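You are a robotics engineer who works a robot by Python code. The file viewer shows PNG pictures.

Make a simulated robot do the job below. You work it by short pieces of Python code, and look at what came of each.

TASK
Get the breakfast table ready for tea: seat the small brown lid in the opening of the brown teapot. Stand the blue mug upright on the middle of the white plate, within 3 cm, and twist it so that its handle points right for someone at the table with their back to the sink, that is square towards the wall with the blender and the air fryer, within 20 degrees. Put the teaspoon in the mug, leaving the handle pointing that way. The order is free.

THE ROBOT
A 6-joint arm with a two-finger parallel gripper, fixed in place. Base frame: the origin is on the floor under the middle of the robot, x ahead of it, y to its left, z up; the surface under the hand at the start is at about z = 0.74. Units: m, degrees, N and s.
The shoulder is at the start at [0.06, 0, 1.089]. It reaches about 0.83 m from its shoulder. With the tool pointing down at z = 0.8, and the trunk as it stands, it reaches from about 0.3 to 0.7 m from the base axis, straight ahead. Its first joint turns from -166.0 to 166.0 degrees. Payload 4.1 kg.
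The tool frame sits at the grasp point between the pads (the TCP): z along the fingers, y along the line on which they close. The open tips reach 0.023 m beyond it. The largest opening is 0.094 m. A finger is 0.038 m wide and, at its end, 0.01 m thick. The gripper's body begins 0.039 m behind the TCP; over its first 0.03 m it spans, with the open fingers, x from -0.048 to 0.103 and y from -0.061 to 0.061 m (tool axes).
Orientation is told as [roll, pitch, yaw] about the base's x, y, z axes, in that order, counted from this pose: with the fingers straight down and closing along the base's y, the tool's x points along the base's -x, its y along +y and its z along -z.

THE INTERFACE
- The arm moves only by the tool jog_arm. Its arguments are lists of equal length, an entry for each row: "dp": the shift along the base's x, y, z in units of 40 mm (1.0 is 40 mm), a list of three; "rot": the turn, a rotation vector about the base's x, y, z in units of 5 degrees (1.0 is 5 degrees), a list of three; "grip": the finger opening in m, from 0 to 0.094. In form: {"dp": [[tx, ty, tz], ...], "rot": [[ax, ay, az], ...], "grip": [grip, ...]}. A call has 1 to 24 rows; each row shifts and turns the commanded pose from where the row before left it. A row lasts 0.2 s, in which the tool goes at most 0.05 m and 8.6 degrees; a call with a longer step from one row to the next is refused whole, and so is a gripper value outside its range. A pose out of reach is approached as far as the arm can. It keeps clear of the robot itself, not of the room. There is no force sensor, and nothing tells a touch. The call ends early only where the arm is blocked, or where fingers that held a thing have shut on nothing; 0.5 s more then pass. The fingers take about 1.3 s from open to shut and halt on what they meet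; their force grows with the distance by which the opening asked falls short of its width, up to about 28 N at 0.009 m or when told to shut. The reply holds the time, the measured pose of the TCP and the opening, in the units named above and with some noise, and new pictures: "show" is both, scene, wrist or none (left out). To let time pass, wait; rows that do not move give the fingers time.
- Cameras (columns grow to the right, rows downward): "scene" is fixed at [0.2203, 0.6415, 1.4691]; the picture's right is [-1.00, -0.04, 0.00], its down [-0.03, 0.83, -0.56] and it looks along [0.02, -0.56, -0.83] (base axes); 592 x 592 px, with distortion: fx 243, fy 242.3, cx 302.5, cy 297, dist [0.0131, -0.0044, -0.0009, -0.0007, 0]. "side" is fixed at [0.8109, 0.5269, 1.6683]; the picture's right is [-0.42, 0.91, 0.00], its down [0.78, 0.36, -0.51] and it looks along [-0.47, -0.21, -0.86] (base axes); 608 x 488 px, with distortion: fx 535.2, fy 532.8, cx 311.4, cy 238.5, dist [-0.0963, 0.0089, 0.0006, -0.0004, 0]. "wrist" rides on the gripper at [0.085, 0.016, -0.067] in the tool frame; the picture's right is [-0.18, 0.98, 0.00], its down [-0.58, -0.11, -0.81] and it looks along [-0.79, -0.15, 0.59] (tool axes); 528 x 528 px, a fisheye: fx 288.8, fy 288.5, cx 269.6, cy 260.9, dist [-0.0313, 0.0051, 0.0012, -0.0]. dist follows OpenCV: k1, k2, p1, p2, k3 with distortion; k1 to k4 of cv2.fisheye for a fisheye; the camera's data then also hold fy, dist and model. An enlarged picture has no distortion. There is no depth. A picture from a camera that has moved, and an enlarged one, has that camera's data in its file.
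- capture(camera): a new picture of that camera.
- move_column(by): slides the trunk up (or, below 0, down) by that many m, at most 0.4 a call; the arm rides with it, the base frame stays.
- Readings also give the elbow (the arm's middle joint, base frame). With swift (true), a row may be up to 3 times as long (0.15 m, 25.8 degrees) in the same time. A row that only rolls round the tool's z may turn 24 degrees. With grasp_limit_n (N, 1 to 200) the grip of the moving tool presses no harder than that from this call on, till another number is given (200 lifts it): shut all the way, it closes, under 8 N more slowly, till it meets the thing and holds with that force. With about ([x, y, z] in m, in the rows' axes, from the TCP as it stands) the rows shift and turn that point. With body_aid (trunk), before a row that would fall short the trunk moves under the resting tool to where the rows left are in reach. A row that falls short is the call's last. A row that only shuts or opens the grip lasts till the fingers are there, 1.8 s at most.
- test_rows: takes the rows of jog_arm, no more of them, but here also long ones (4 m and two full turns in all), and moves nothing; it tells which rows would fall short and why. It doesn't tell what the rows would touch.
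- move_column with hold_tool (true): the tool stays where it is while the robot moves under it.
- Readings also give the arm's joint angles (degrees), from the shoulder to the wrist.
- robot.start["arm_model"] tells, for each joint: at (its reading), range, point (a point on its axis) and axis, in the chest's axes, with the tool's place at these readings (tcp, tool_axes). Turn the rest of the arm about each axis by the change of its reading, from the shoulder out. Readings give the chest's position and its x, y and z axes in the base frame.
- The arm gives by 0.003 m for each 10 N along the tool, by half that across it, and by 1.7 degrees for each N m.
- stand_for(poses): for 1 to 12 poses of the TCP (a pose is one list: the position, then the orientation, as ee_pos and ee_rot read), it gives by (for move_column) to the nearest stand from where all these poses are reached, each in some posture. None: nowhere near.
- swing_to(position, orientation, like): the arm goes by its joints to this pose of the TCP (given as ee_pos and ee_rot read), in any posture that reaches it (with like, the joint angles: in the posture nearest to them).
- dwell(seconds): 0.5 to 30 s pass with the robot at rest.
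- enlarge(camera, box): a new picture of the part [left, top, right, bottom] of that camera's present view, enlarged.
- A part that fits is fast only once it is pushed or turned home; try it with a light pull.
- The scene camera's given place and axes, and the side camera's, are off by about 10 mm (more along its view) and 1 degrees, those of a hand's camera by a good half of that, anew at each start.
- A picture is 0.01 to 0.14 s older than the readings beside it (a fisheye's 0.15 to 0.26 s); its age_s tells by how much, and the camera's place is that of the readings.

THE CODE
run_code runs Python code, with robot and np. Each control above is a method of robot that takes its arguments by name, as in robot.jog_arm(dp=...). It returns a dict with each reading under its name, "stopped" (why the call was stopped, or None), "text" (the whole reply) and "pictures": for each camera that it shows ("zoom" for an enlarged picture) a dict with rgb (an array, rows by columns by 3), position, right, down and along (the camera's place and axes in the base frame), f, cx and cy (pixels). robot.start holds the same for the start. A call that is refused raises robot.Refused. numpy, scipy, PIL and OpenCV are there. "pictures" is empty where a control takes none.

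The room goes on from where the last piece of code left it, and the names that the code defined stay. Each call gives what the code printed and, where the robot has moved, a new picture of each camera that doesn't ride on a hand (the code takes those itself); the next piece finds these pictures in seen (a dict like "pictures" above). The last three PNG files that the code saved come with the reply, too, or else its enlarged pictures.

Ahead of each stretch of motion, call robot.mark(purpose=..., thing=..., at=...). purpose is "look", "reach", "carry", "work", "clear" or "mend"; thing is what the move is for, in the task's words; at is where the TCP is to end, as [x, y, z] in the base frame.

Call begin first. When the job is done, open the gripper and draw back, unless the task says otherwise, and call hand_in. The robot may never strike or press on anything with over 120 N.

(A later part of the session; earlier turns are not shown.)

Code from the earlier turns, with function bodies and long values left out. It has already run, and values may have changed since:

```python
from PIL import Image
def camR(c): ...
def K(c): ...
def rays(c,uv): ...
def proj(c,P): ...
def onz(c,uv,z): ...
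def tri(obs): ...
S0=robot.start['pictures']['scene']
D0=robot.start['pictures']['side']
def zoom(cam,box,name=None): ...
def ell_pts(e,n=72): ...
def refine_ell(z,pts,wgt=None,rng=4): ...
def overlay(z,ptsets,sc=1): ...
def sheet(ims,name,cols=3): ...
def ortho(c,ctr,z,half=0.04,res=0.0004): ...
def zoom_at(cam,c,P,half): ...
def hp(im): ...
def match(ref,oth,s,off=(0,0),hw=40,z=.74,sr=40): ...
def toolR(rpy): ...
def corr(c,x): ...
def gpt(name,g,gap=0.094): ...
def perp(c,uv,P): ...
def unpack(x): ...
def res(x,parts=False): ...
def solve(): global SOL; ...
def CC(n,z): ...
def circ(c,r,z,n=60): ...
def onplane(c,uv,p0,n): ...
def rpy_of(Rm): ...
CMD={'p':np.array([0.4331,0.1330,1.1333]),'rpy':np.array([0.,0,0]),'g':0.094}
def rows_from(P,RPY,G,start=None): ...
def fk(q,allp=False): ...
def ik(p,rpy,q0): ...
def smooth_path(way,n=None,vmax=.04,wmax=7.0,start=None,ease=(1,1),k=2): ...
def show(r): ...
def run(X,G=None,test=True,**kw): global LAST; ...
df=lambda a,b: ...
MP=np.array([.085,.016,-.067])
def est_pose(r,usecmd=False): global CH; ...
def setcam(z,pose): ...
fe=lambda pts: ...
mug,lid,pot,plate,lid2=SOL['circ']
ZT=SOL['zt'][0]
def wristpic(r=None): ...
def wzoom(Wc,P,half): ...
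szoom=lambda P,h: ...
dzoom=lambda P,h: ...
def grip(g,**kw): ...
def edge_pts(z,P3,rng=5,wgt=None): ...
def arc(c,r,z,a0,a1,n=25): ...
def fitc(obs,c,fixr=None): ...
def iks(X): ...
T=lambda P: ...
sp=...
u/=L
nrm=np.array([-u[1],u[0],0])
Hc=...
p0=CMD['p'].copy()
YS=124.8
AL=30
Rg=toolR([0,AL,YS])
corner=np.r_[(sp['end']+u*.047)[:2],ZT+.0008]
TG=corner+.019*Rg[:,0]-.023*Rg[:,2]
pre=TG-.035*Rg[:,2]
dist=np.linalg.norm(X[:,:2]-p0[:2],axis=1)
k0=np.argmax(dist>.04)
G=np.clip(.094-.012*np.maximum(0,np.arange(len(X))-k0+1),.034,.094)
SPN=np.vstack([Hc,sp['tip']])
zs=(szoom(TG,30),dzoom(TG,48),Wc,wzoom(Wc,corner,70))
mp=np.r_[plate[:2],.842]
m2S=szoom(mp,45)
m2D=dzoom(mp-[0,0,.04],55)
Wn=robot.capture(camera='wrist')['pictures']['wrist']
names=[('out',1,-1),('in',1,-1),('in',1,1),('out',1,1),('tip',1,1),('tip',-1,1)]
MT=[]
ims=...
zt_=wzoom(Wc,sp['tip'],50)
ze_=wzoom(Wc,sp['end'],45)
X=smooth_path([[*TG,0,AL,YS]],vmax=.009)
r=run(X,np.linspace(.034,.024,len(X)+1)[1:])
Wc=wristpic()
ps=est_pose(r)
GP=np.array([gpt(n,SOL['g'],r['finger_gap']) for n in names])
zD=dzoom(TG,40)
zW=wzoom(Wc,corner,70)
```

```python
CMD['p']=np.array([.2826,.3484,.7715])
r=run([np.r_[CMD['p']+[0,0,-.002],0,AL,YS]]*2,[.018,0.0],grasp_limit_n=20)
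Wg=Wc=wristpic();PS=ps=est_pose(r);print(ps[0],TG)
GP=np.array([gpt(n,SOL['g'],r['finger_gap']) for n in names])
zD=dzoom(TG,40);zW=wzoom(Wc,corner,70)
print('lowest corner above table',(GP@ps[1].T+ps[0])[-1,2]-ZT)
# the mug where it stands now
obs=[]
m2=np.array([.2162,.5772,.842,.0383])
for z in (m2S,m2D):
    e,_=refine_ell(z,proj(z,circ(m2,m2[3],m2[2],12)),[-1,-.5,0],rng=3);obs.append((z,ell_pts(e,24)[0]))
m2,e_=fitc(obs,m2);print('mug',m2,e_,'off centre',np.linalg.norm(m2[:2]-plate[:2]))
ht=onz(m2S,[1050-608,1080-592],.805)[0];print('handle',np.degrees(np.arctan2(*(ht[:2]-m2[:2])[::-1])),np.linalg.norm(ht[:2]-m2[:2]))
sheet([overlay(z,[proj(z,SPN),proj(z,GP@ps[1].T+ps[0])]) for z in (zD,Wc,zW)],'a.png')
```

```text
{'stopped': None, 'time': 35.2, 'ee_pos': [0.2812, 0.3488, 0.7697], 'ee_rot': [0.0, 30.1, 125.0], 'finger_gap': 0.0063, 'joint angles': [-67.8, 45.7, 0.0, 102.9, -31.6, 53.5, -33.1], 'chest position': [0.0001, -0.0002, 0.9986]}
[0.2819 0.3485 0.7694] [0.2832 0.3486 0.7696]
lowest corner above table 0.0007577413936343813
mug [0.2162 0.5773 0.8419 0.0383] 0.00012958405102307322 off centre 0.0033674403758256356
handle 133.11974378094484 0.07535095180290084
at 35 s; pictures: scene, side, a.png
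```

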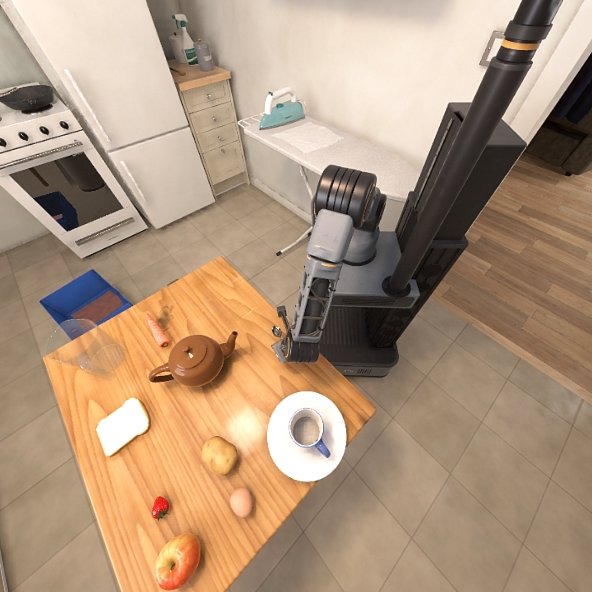

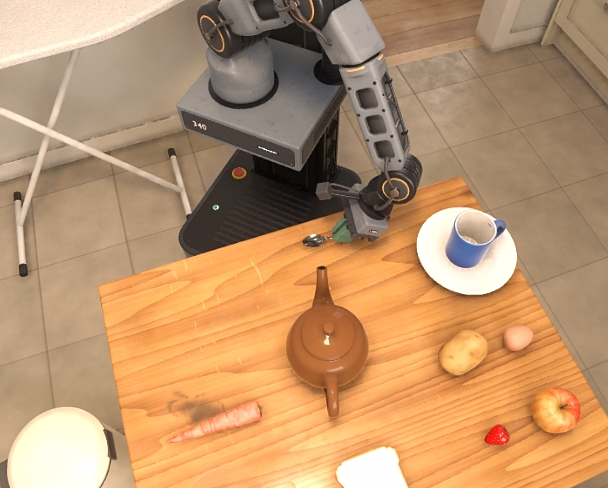

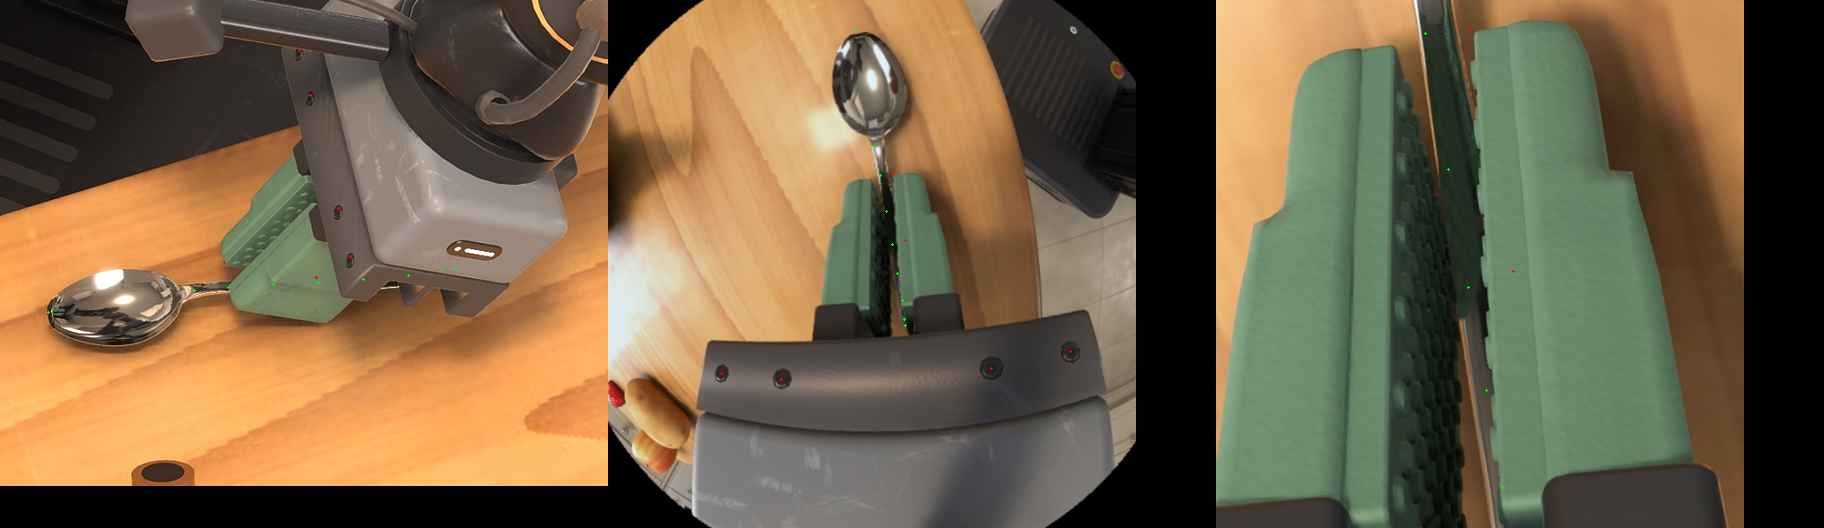

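```python
def SW(s,y,h): return np.r_[(sp['end']+u*s+nrm*y)[:2],ZT+h]
ss=np.linspace(0,.092,24);hh=np.interp(ss,[0,.016,.032,.048,.063,.078,.09],[.0027,.0024,.0038,.0067,.0097,.0118,.013])
pts=[SW(s,y,h-d) for s,h in zip(ss,hh) for y in(-.004,.004) for d in (0,.0025)]
for t in np.linspace(0,2*np.pi,24,endpoint=False):
    for k,h in ((1,.012),(.8,.005),(.4,.001)): pts.append(SW(.116+.023*k*np.cos(t),.0148*k*np.sin(t),h))
toT=lambda P:(np.array(P)-PS[0])@PS[1]
SPT=toT(pts);TIPT=toT(sp['tip']);SPNT=toT(SPN)
def handpts(gap):
    o=[]
    for z in np.linspace(.023,-.039,32):
        th=.010 if z>.011 else (.013 if z>-.027 else .017)
        o+=[[x,sy*(gap/2+t),z] for x in (-.0195,0,.0195) for sy in (-1,1) for t in (0,th)]
    o+=[[x,y,-.039] for x in np.linspace(-.027,.027,7) for y in np.linspace(-.05,.05,11)]
    o+=[[x,y,-.05] for x in np.linspace(.07,.103,4) for y in (0,.016,.032)]
    return np.array(o)
ZF=.753
def mugd(P):
    r_=np.linalg.norm(P[:,:2]-m2[:2],axis=1);zc=np.clip(P[:,2],ZF,.840)
    rw=np.interp(zc,[ZF,.84],[.036,.038])
    return np.hypot(r_-rw,P[:,2]-zc)-.002
YM=133.;um=-np.array([np.cos(np.radians(YM)),np.sin(np.radians(YM)),0])
def pose_tip(a,z,pitch):
    Rm=toolR([0,pitch,YM]);return np.r_[np.r_[m2[:2],z]+a*um-Rm@TIPT,0,pitch,YM]
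def clear(x,gap):
    Rm=toolR(x[3:]);S_=SPT@Rm.T+x[:3];H_=handpts(gap)@Rm.T+x[:3]
    return np.array([mugd(S_[:96]).min(),mugd(S_[96:]).min(),S_[:,2].min(),mugd(H_).min()])
for pitch in (-30,-33,-36,-40):
    for a in (.018,.022,.026):
        x=pose_tip(a,ZF+.004,pitch);print(pitch,a,clear(x,.0063),clear(x,.018)[3].round(4))
```

```text
-30 0.018 [-0.0013  0.016   0.7571 -0.0019] -0.0018
-30 0.022 [-0.0006  0.012   0.7571 -0.0013] -0.002
-30 0.026 [0.0022 0.008  0.7571 0.0024] -0.0005
-33 0.018 [ 0.0011  0.0158  0.7571 -0.0012] -0.0019
-33 0.022 [0.0043 0.012  0.7571 0.0024] -0.0004
-33 0.026 [0.0075 0.008  0.7571 0.0058] 0.0026
-36 0.018 [0.0063 0.0156 0.7571 0.0026] -0.0002
-36 0.022 [0.0096 0.012  0.7571 0.0054] 0.0023
-36 0.026 [0.0129 0.008  0.7571 0.0025] -0.0003
-40 0.018 [0.0132 0.0152 0.7571 0.0036] 0.0008
-40 0.022 [0.0166 0.0118 0.7571 0.0008] -0.0018
-40 0.026 [ 0.02    0.008   0.7571 -0.0019] -0.002
at 35 s; pictures: none, as the robot has not moved
```

```python
for dz in (.003,.006,.009,.012,.016):
    best=max(((min(clear(pose_tip(a,ZF+dz,p_),.014)[[0,1,3]]),a,p_) for a in np.arange(.016,.031,.001) for p_ in np.arange(-44,-27,.5)))
    print(dz,np.round(best,4),clear(pose_tip(best[1],ZF+dz,best[2]),.014))
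```

```text
0.003 [  0.0037   0.027  -32.    ] [0.0058 0.0069 0.7561 0.0037]
0.006 [  0.0044   0.025  -34.    ] [0.0096 0.009  0.7591 0.0044]
0.009 [  0.0059   0.016  -40.    ] [0.0139 0.0167 0.7621 0.0059]
0.012 [  0.0078   0.016  -39.5   ] [0.0146 0.0168 0.7651 0.0078]
0.016 [  0.0102   0.016  -39.    ] [0.016  0.017  0.7691 0.0102]
at 35 s; pictures: none, as the robot has not moved
```

```python
PF=-38.5
fin=pose_tip(.018,ZF+.008,PF);hov=pose_tip(.014,.860,PF);print(fin,hov)
robot.mark(purpose='carry',thing='teaspoon',at=fin[:3].tolist())
p0=CMD['p'].copy()
X=smooth_path([[p0[0],p0[1],.825,0,AL-2,YS],[.262,.41,.96,0,-5,128],[hov[0],hov[1]-.01,1.0,0,-36,YM],hov],vmax=.032,wmax=7)
C_=np.array([clear(x,.0063) for x in X]);J=iks(X);print(np.c_[X[:,[0,1,2,4]],C_]);print(J.round(0))
assert C_[:,[0,1,3]].min()>.02
r=run(X)
Wc=wristpic();ps=est_pose(r);print(ps[0],CMD['p'])
Sp=SPNT@ps[1].T+ps[0]
zs=(szoom(m2[:3]+[0,0,.04],50),dzoom(m2[:3]+[0,0,.05],60),Wc)
sheet([overlay(z,[proj(z,Sp),proj(z,circ(m2,m2[3],m2[2]))]) for z in zs]+[Image.fromarray(Wg['rgb'])],'a.png')
```

```text
[  0.2175   0.5744   0.8493   0.     -38.5    133.    ] [  0.2148   0.5774   0.9483   0.     -38.5    133.    ]
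[[  0.2826   0.3485   0.7757  29.7326   0.1501   0.2392   0.7459   0.1458]
 [  0.2821   0.3499   0.7943  28.437    0.1477   0.237    0.7631   0.1443]
 [  0.2803   0.3553   0.8248  24.8482   0.1398   0.2292   0.7891   0.1395]
 [  0.2774   0.364    0.8545  19.8277   0.1282   0.2174   0.8127   0.1386]
 [  0.2737   0.3751   0.8832  13.7099   0.1186   0.203    0.8345   0.1438]
 [  0.2692   0.3886   0.9102   6.9692   0.118    0.1882   0.8545   0.143 ]
 [  0.2636   0.4062   0.9335   0.2159   0.1234   0.1695   0.8704   0.1342]
 [  0.2567   0.4282   0.9528  -6.527    0.1296   0.1488   0.8832   0.1276]
 [  0.2488   0.4541   0.9679 -13.109    0.1289   0.1254   0.8928   0.1241]
 [  0.2404   0.4821   0.9782 -19.1919   0.1151   0.1016   0.8989   0.124 ]
 [  0.2317   0.5113   0.9845 -24.9643   0.1037   0.0794   0.902    0.1178]
 [  0.2232   0.541    0.9845 -30.9011   0.0974   0.0596   0.899    0.1127]
 [  0.2164   0.5673   0.9706 -36.2728   0.0876   0.0425   0.883    0.0998]
 [  0.2149   0.5759   0.9543 -38.1475   0.0745   0.0323   0.8662   0.0852]
 [  0.2148   0.5774   0.9483 -38.5      0.0689   0.0292   0.8601   0.0797]]
[[-68.  45.   0. 103. -31.  54. -34.   0.]
 [-67.  42.   0. 104. -30.  54. -36.   0.]
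 [-67.  37.   0. 105. -26.  55. -40.   0.]
 [-66.  32.   0. 105. -21.  55. -46.   0.]
 [-65.  28.   0. 105. -15.  55. -52.   0.]
 [-64.  25.   0. 103.  -8.  55. -58.   0.]
 [-63.  23.   0. 101.  -0.  56. -64.   0.]
 [-63.  23.   0.  98.   7.  56. -69.   0.]
 [-63.  24.   0.  94.  14.  57. -74.   0.]
 [-64.  26.   0.  90.  21.  58. -77.   0.]
 [-64.  29.   0.  85.  27.  58. -80.   0.]
 [-65.  33.   0.  81.  34.  58. -84.   0.]
 [-65.  38.   0.  77.  41.  57. -88.   0.]
 [-65.  40.   0.  77.  44.  56. -91.   0.]
 [-65.  41.   0.  77.  45.  55. -92.   0.]]
{'stopped': None, 'time': 38.7, 'ee_pos': [0.2131, 0.5765, 0.9492], 'ee_rot': [0.0, -38.4, 133.0], 'finger_gap': 0.0062, 'joint angles': [-65.3, 40.7, 0.0, 76.8, 44.4, 55.0, -91.6], 'chest position': [0.0001, -0.0002, 0.9986]}
[0.2135 0.5768 0.9494] [0.2148 0.5774 0.9483]
at 39 s; pictures: scene, side, a.png
```

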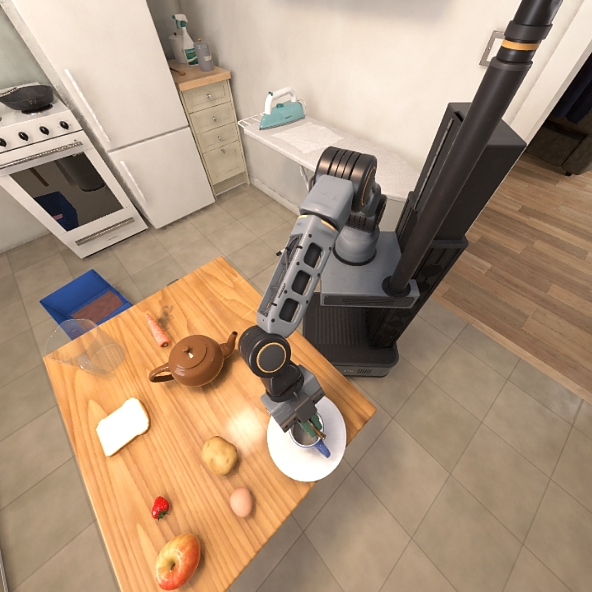

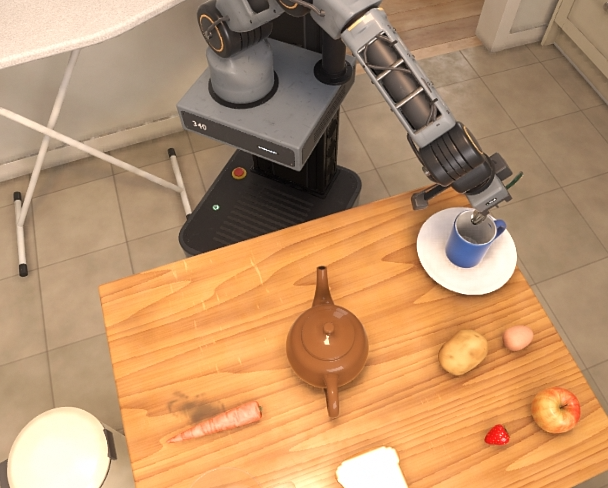

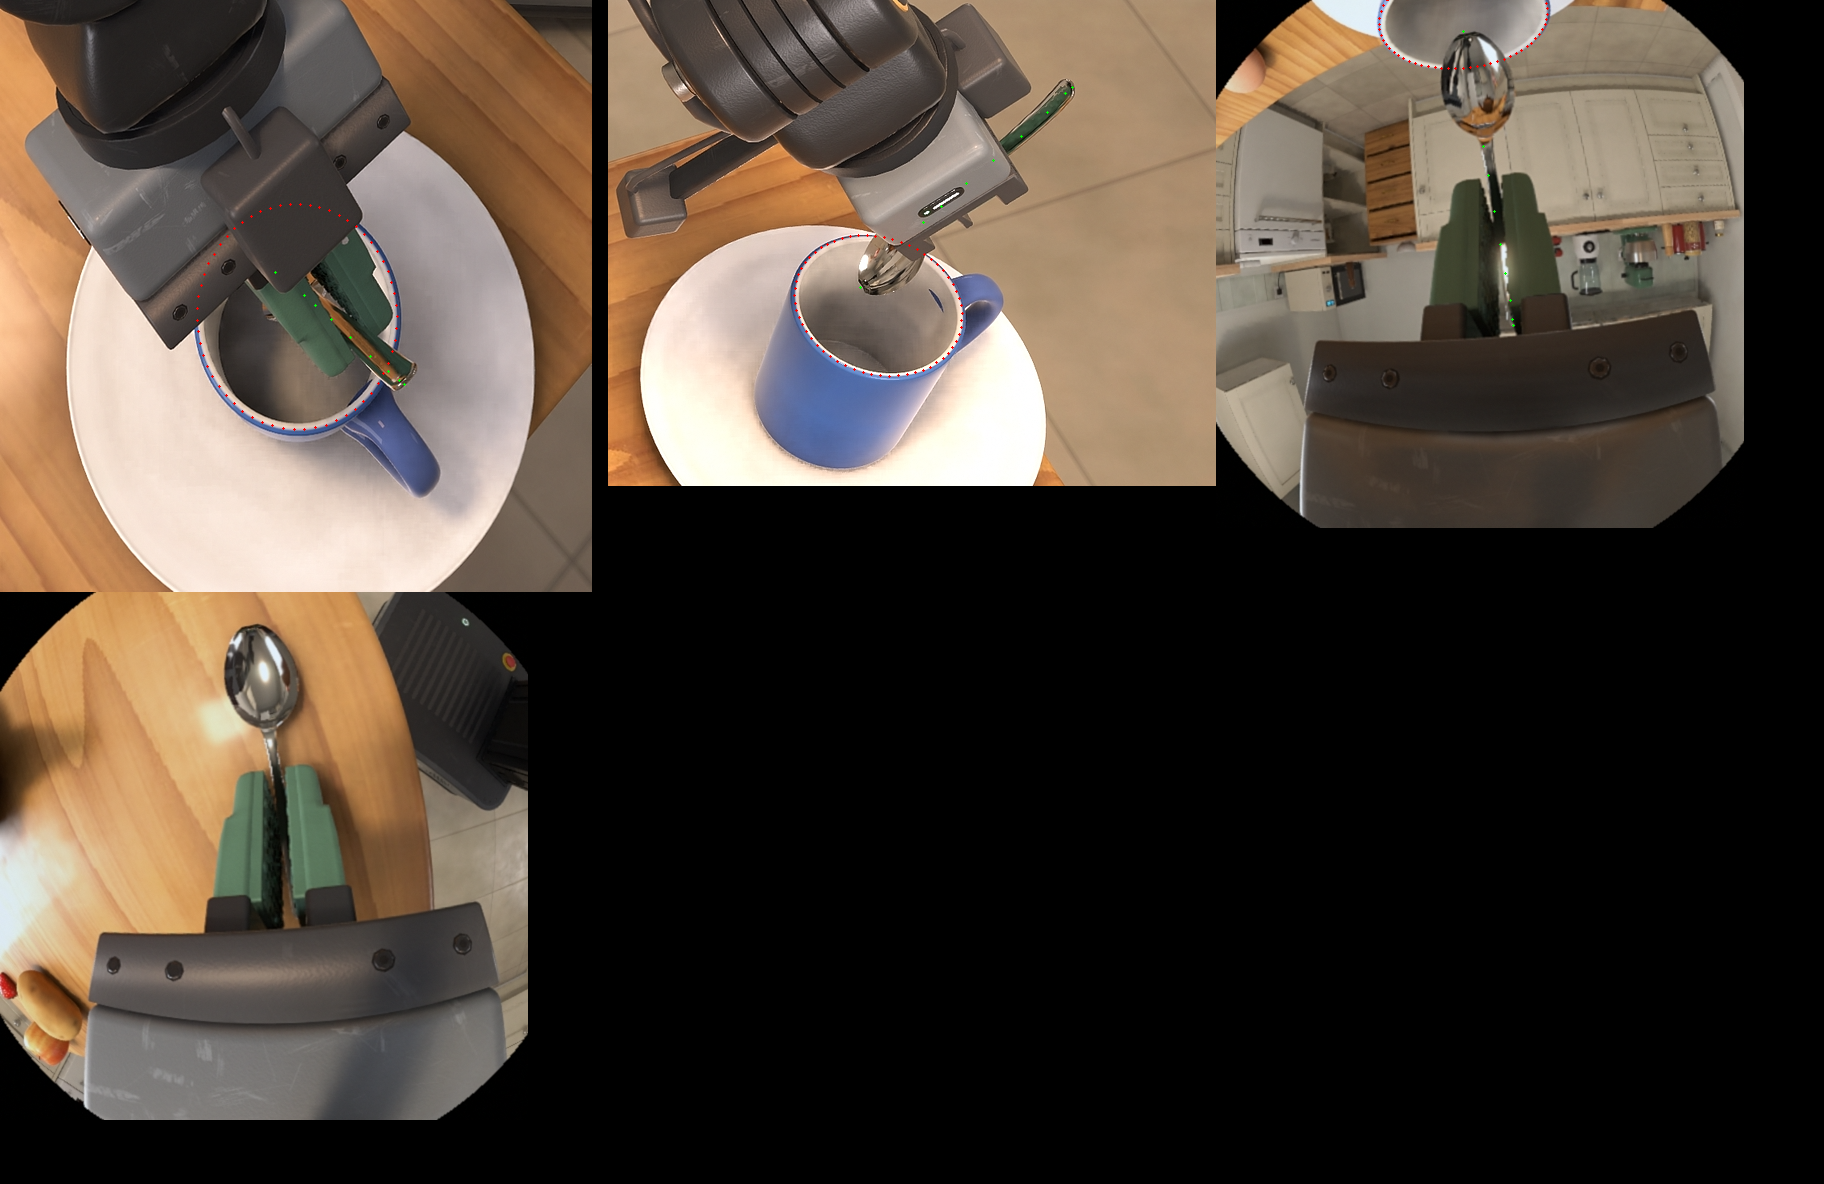

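```python
zb=zoom('wrist',[330,200,510,320])
CMD['p']=.7*ps[0]+.3*CMD['p']
X=smooth_path([np.r_[fin[:2],.90,fin[3:]],fin],vmax=.018,ease=(1,1.6));print(len(X),np.array([clear(x,.0063) for x in X]).min(0))
r=run(X)
Wc=wristpic();ps=est_pose(r);print(ps[0],CMD['p'],clear(np.r_[ps[0],rpy_of(ps[1])],.014))
Sp=SPNT@ps[1].T+ps[0]
zs=(szoom(m2[:3],36),dzoom(m2[:3],50),Wc)
sheet([overlay(z,[proj(z,Sp),proj(z,circ(m2,m2[3],m2[2]))]) for z in zs]+[Image.fromarray(zb['rgb'][::-1,::-1])],'a.png')
```

```text
9 [0.0127 0.0155 0.7611 0.0066]
{'stopped': None, 'time': 40.8, 'ee_pos': [0.2198, 0.576, 0.851], 'ee_rot': [-0.1, -38.3, 133.1], 'finger_gap': 0.0062, 'joint angles': [-64.7, 50.0, 0.0, 78.8, 51.0, 47.8, -102.6], 'chest position': [0.0001, -0.0002, 0.9986]}
[0.2197 0.5758 0.8505] [0.2175 0.5744 0.8493] [0.0132 0.0132 0.7623 0.0055]
at 41 s; pictures: scene, side, a.png
```

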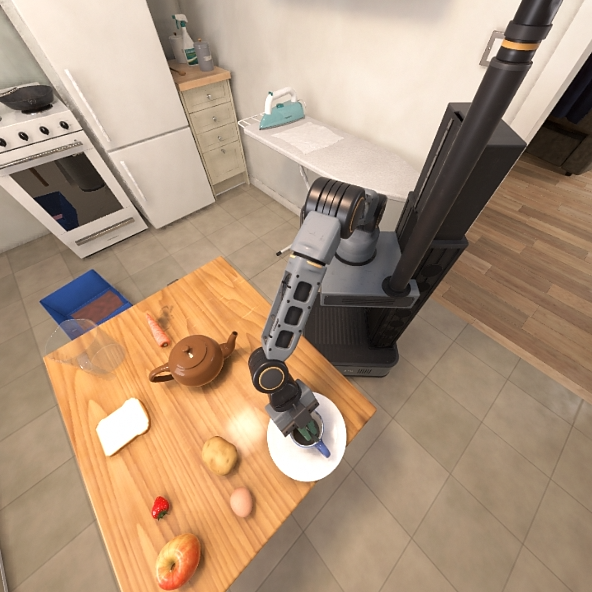

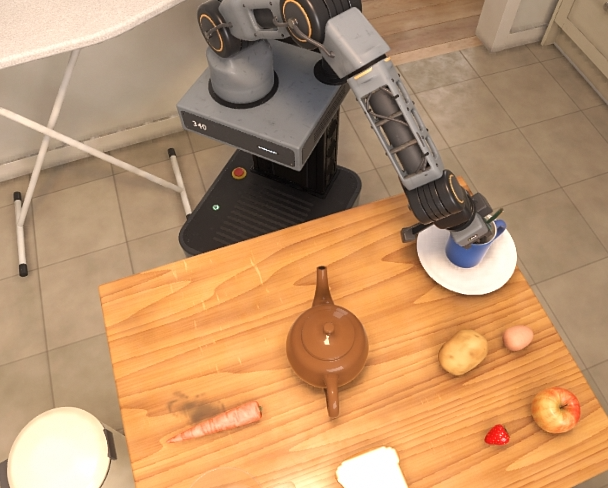

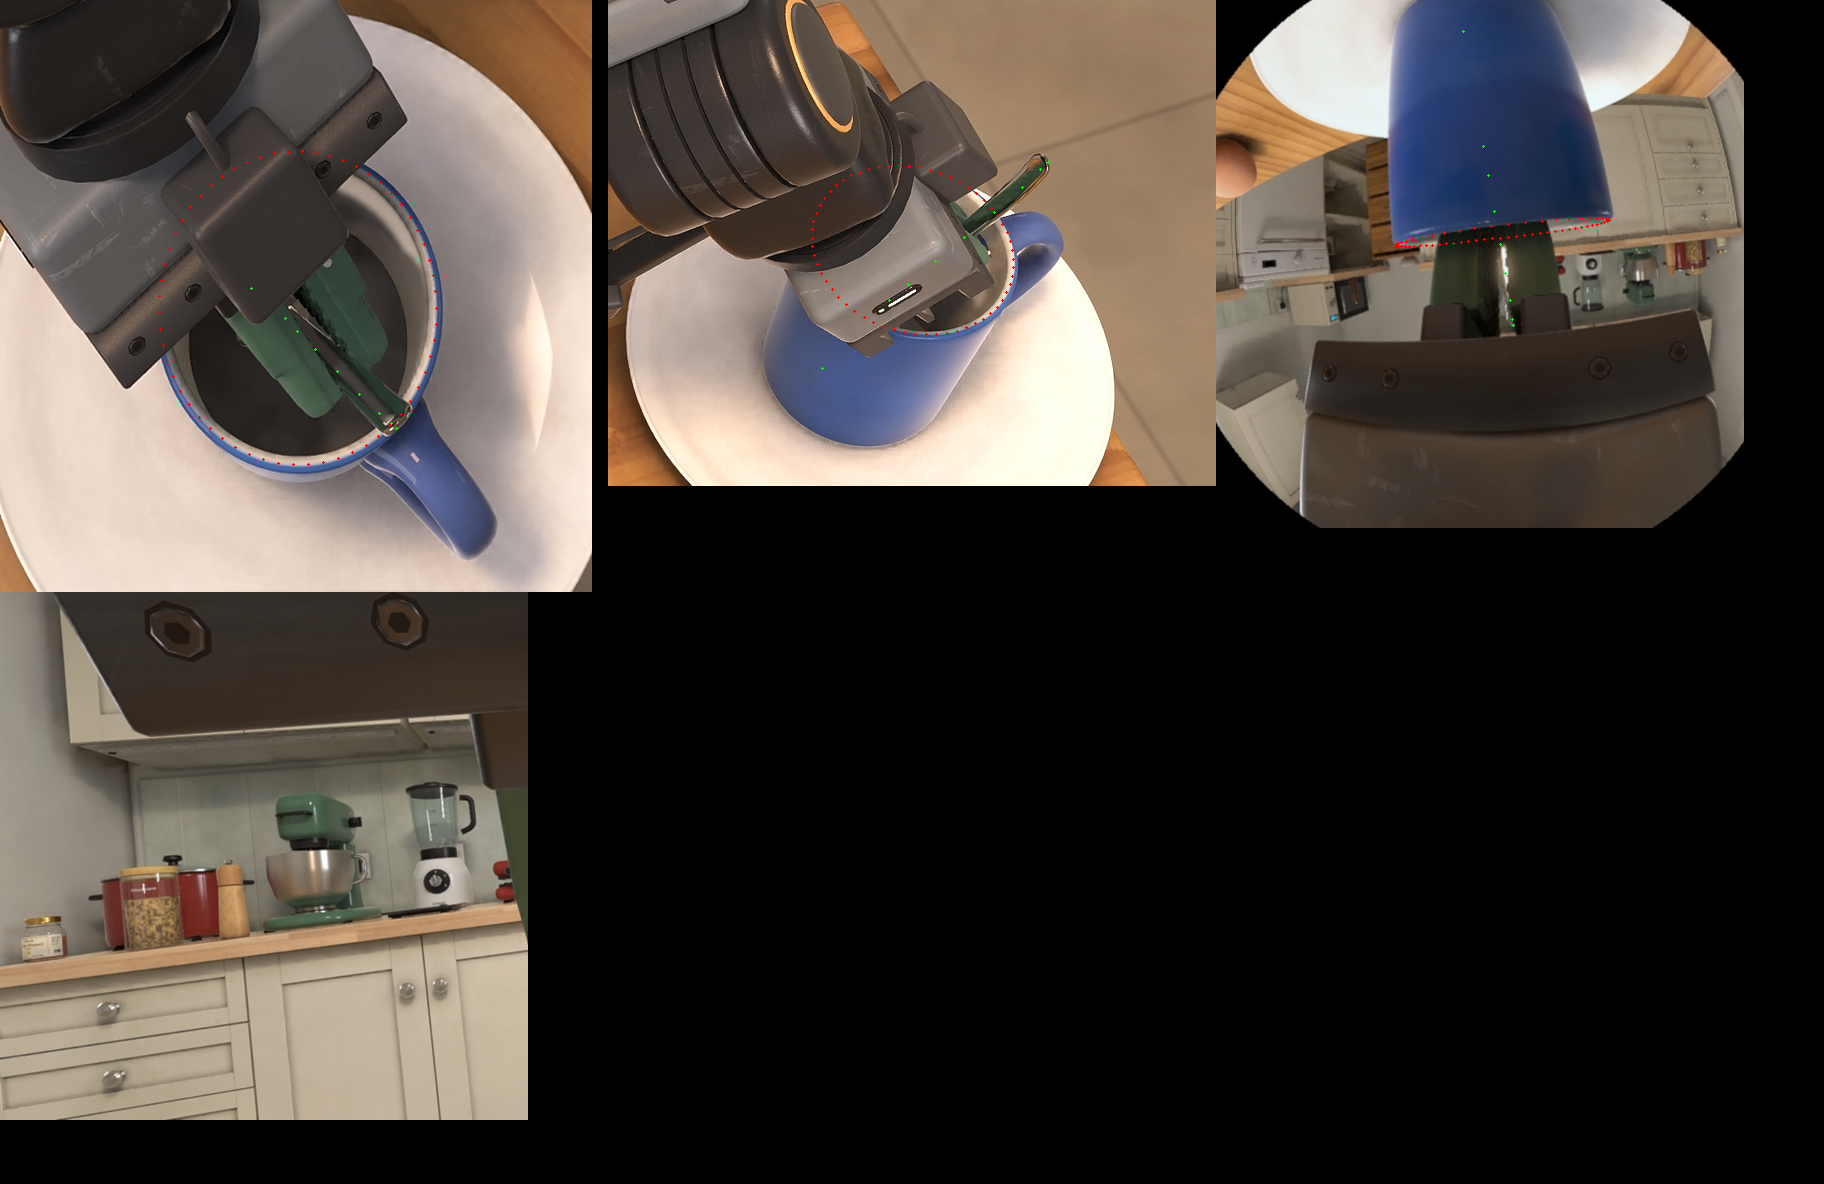

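```python
CMD['p']=ps[0].copy()
endp=CMD['p']+um*.11+[0,0,.17]
robot.mark(purpose='clear',thing='teaspoon',at=endp.tolist())
r=grip(0.015)
Wc=wristpic();ps=est_pose(r)
zs=(szoom(m2[:3],36),dzoom(m2[:3],50),Wc)
sheet([overlay(z,[proj(z,circ(m2,m2[3],m2[2]))]) for z in zs],'a.png')
```

```text
{'stopped': None, 'time': 41.6, 'ee_pos': [0.2197, 0.5763, 0.8509], 'ee_rot': [-0.1, -38.3, 133.1], 'finger_gap': 0.015, 'joint angles': [-64.7, 50.0, 0.0, 78.7, 50.9, 47.8, -102.6], 'chest position': [0.0001, -0.0002, 0.9986]}
at 42 s; pictures: scene, side, a.png
```

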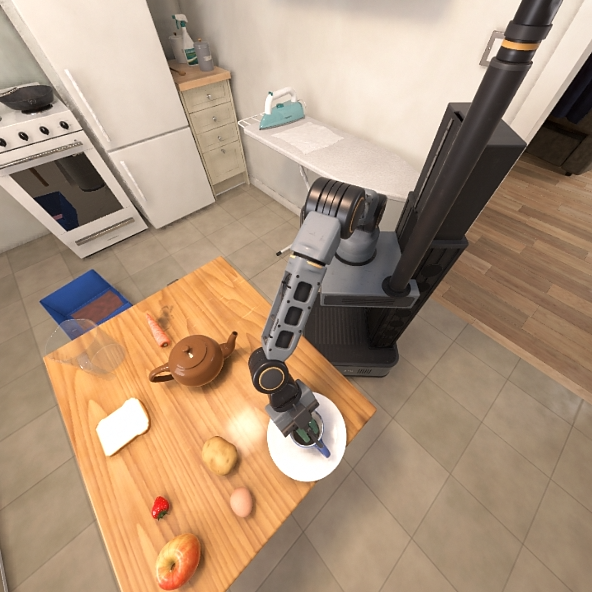

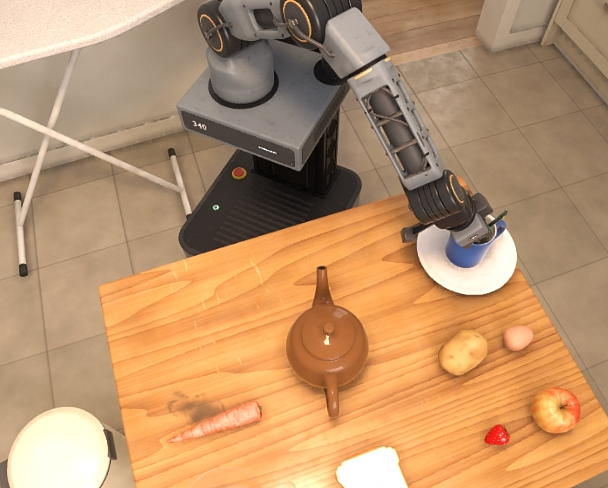

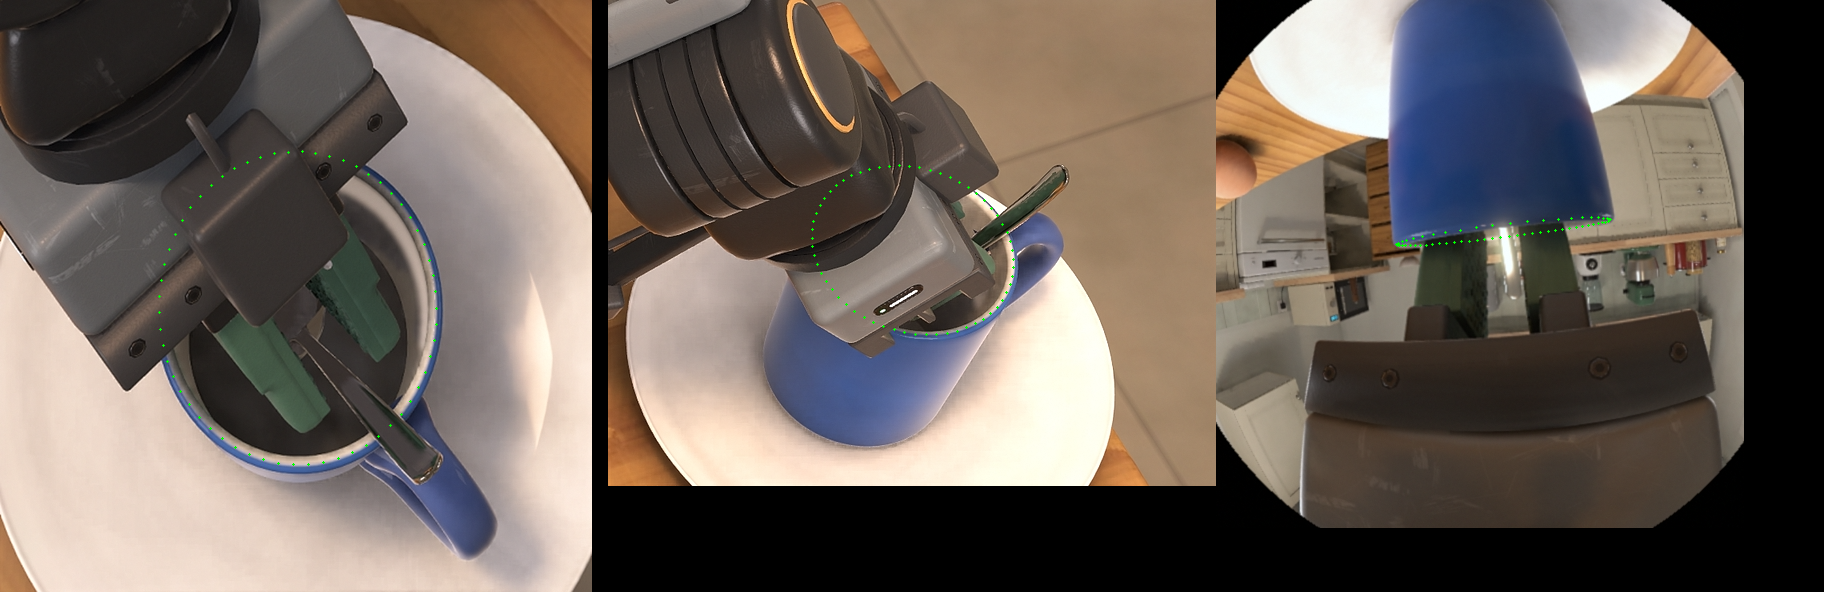

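```python
p0=CMD['p'].copy()
endp=np.array([.255,.44,1.02])
robot.mark(purpose='clear',thing='teaspoon',at=endp.tolist())
X=smooth_path([np.r_[p0+um*.02+[0,0,.07],0,PF,YM],np.r_[p0+um*.04+[0,0,.13],0,PF+6,YM],np.r_[endp,0,-15,YM]],vmax=.032,ease=(1.4,1))
k0=np.argmax(X[:,2]>.92)
G=np.clip(.015+.014*np.maximum(0,np.arange(len(X))-k0+1),.015,.094);G[-1]=.094
cl=np.array([clear(x,g)[3] for x,g in zip(X,G)]);print(np.c_[X[:,:3],G,cl]);assert cl.min()>.004
r=run(X,G)
fS=szoom(m2[:3],48);fD=dzoom(m2[:3]-[0,0,.03],58);pS2=szoom(pot[:3],30);pD2=dzoom(pot[:3],45)
obs=[]
for z in (fS,fD):
    e,_=refine_ell(z,proj(z,circ(m2,m2[3],m2[2],12)),[-1,-.5,0],rng=3);obs.append((z,ell_pts(e,24)[0]))
m3,e_=fitc(obs,m2);print('mug',m3,e_,'off centre',np.linalg.norm(m3[:2]-plate[:2]))
d135=np.array([-1,1,0])/2**.5
ray135=np.r_[m3[:2],.81]+np.linspace(.045,.11,14)[:,None]*d135
S9=robot.capture(camera='scene')['pictures']['scene'];D9=robot.capture(camera='side')['pictures']['side']
sheet([overlay(z,[proj(z,circ(plate,plate[3],plate[2])),proj(z,ray135)]) for z in (fS,fD)]+[df(S9,S0)]+[overlay(z,[proj(z,circ(pot,.0431,.858)),proj(z,circ(pot,.0097,.884,20))]) for z in (pS2,pD2)]+[df(D9,D0)],'a.png')
```

```text
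[[0.2205 0.5749 0.8546 0.015  0.0065]
 [0.2229 0.5723 0.8669 0.015  0.0101]
 [0.227  0.568  0.8874 0.015  0.02  ]
 [0.2328 0.5617 0.9161 0.015  0.0445]
 [0.2388 0.5552 0.9446 0.029  0.0726]
 [0.2443 0.5405 0.9693 0.043  0.0985]
 [0.248  0.5162 0.9861 0.057  0.12  ]
 [0.2508 0.4896 0.9996 0.071  0.1413]
 [0.2532 0.4623 1.0114 0.085  0.1604]
 [0.2546 0.4456 1.0179 0.094  0.1698]
 [0.255  0.44   1.02   0.094  0.1731]]
{'stopped': None, 'time': 44.2, 'ee_pos': [0.2533, 0.4397, 1.0215], 'ee_rot': [0.0, -15.1, 132.8], 'finger_gap': 0.0939, 'joint angles': [-61.1, 19.2, 0.0, 92.3, 15.9, 64.6, -78.1], 'chest position': [0.0001, -0.0003, 0.9986]}
mug [0.2164 0.5772 0.8422 0.0382] 0.0001395247869923101 off centre 0.003465524275934797
at 44 s; pictures: scene, side, a.png
```

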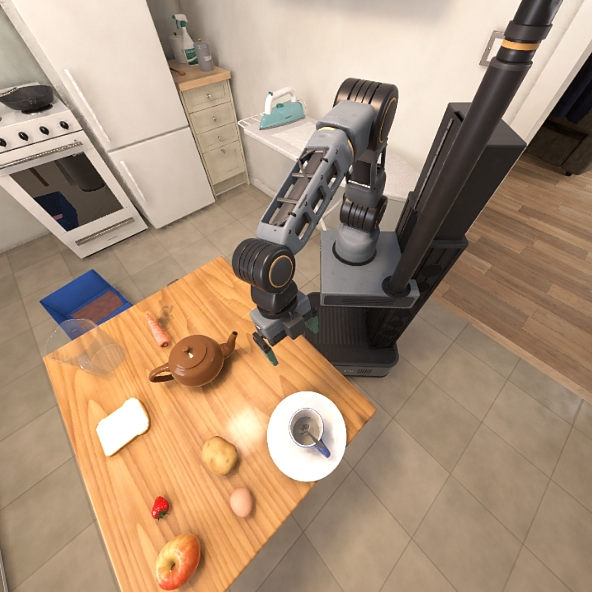

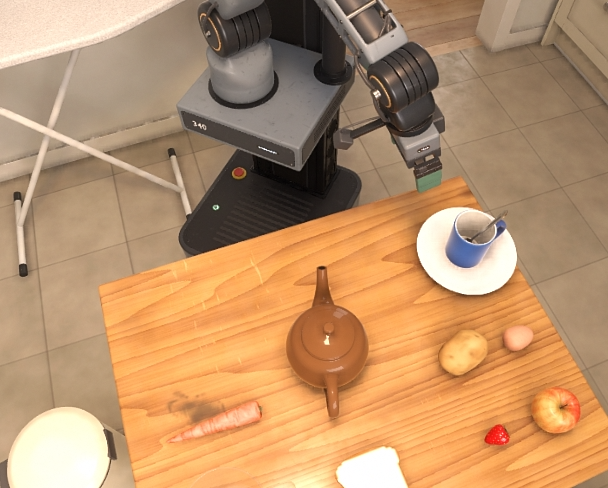

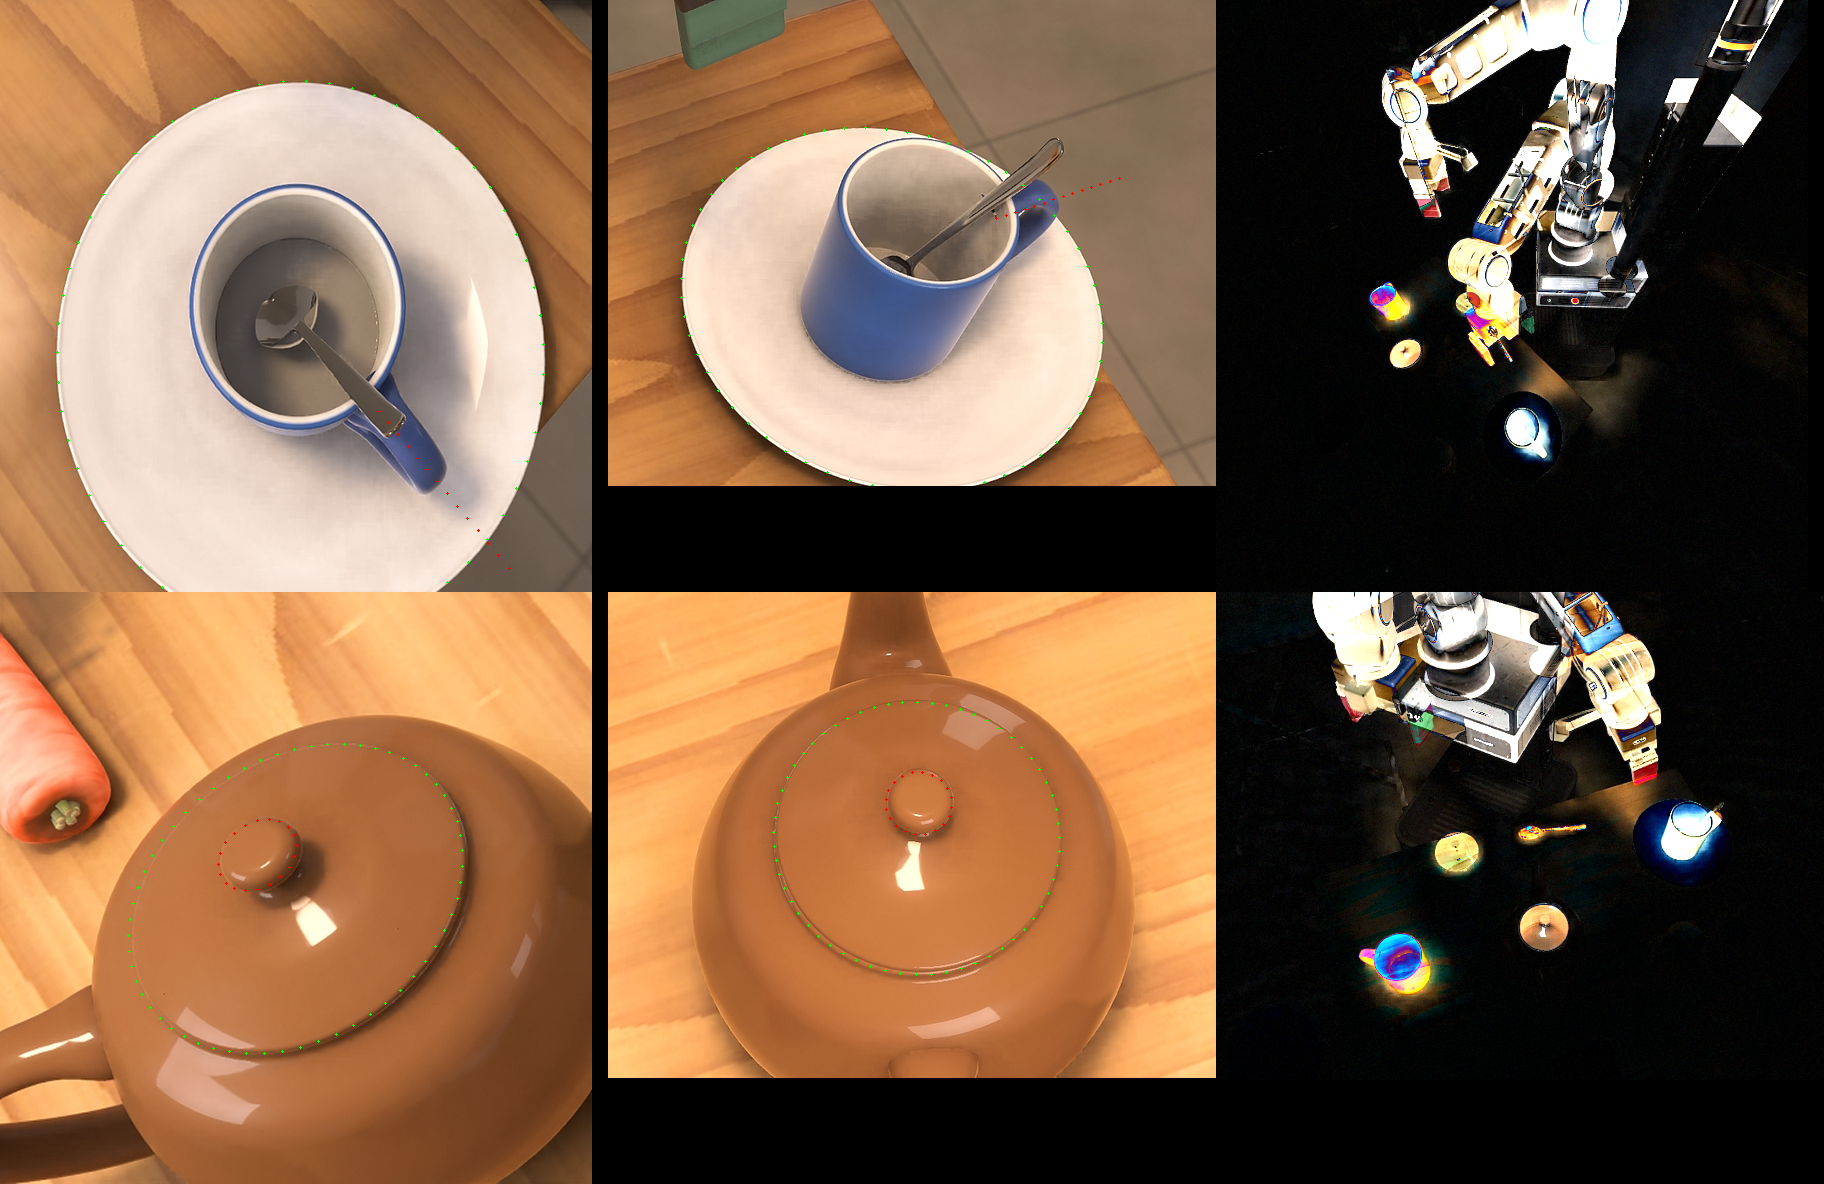

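Request:
hand_in()

```text
Handed in.
```

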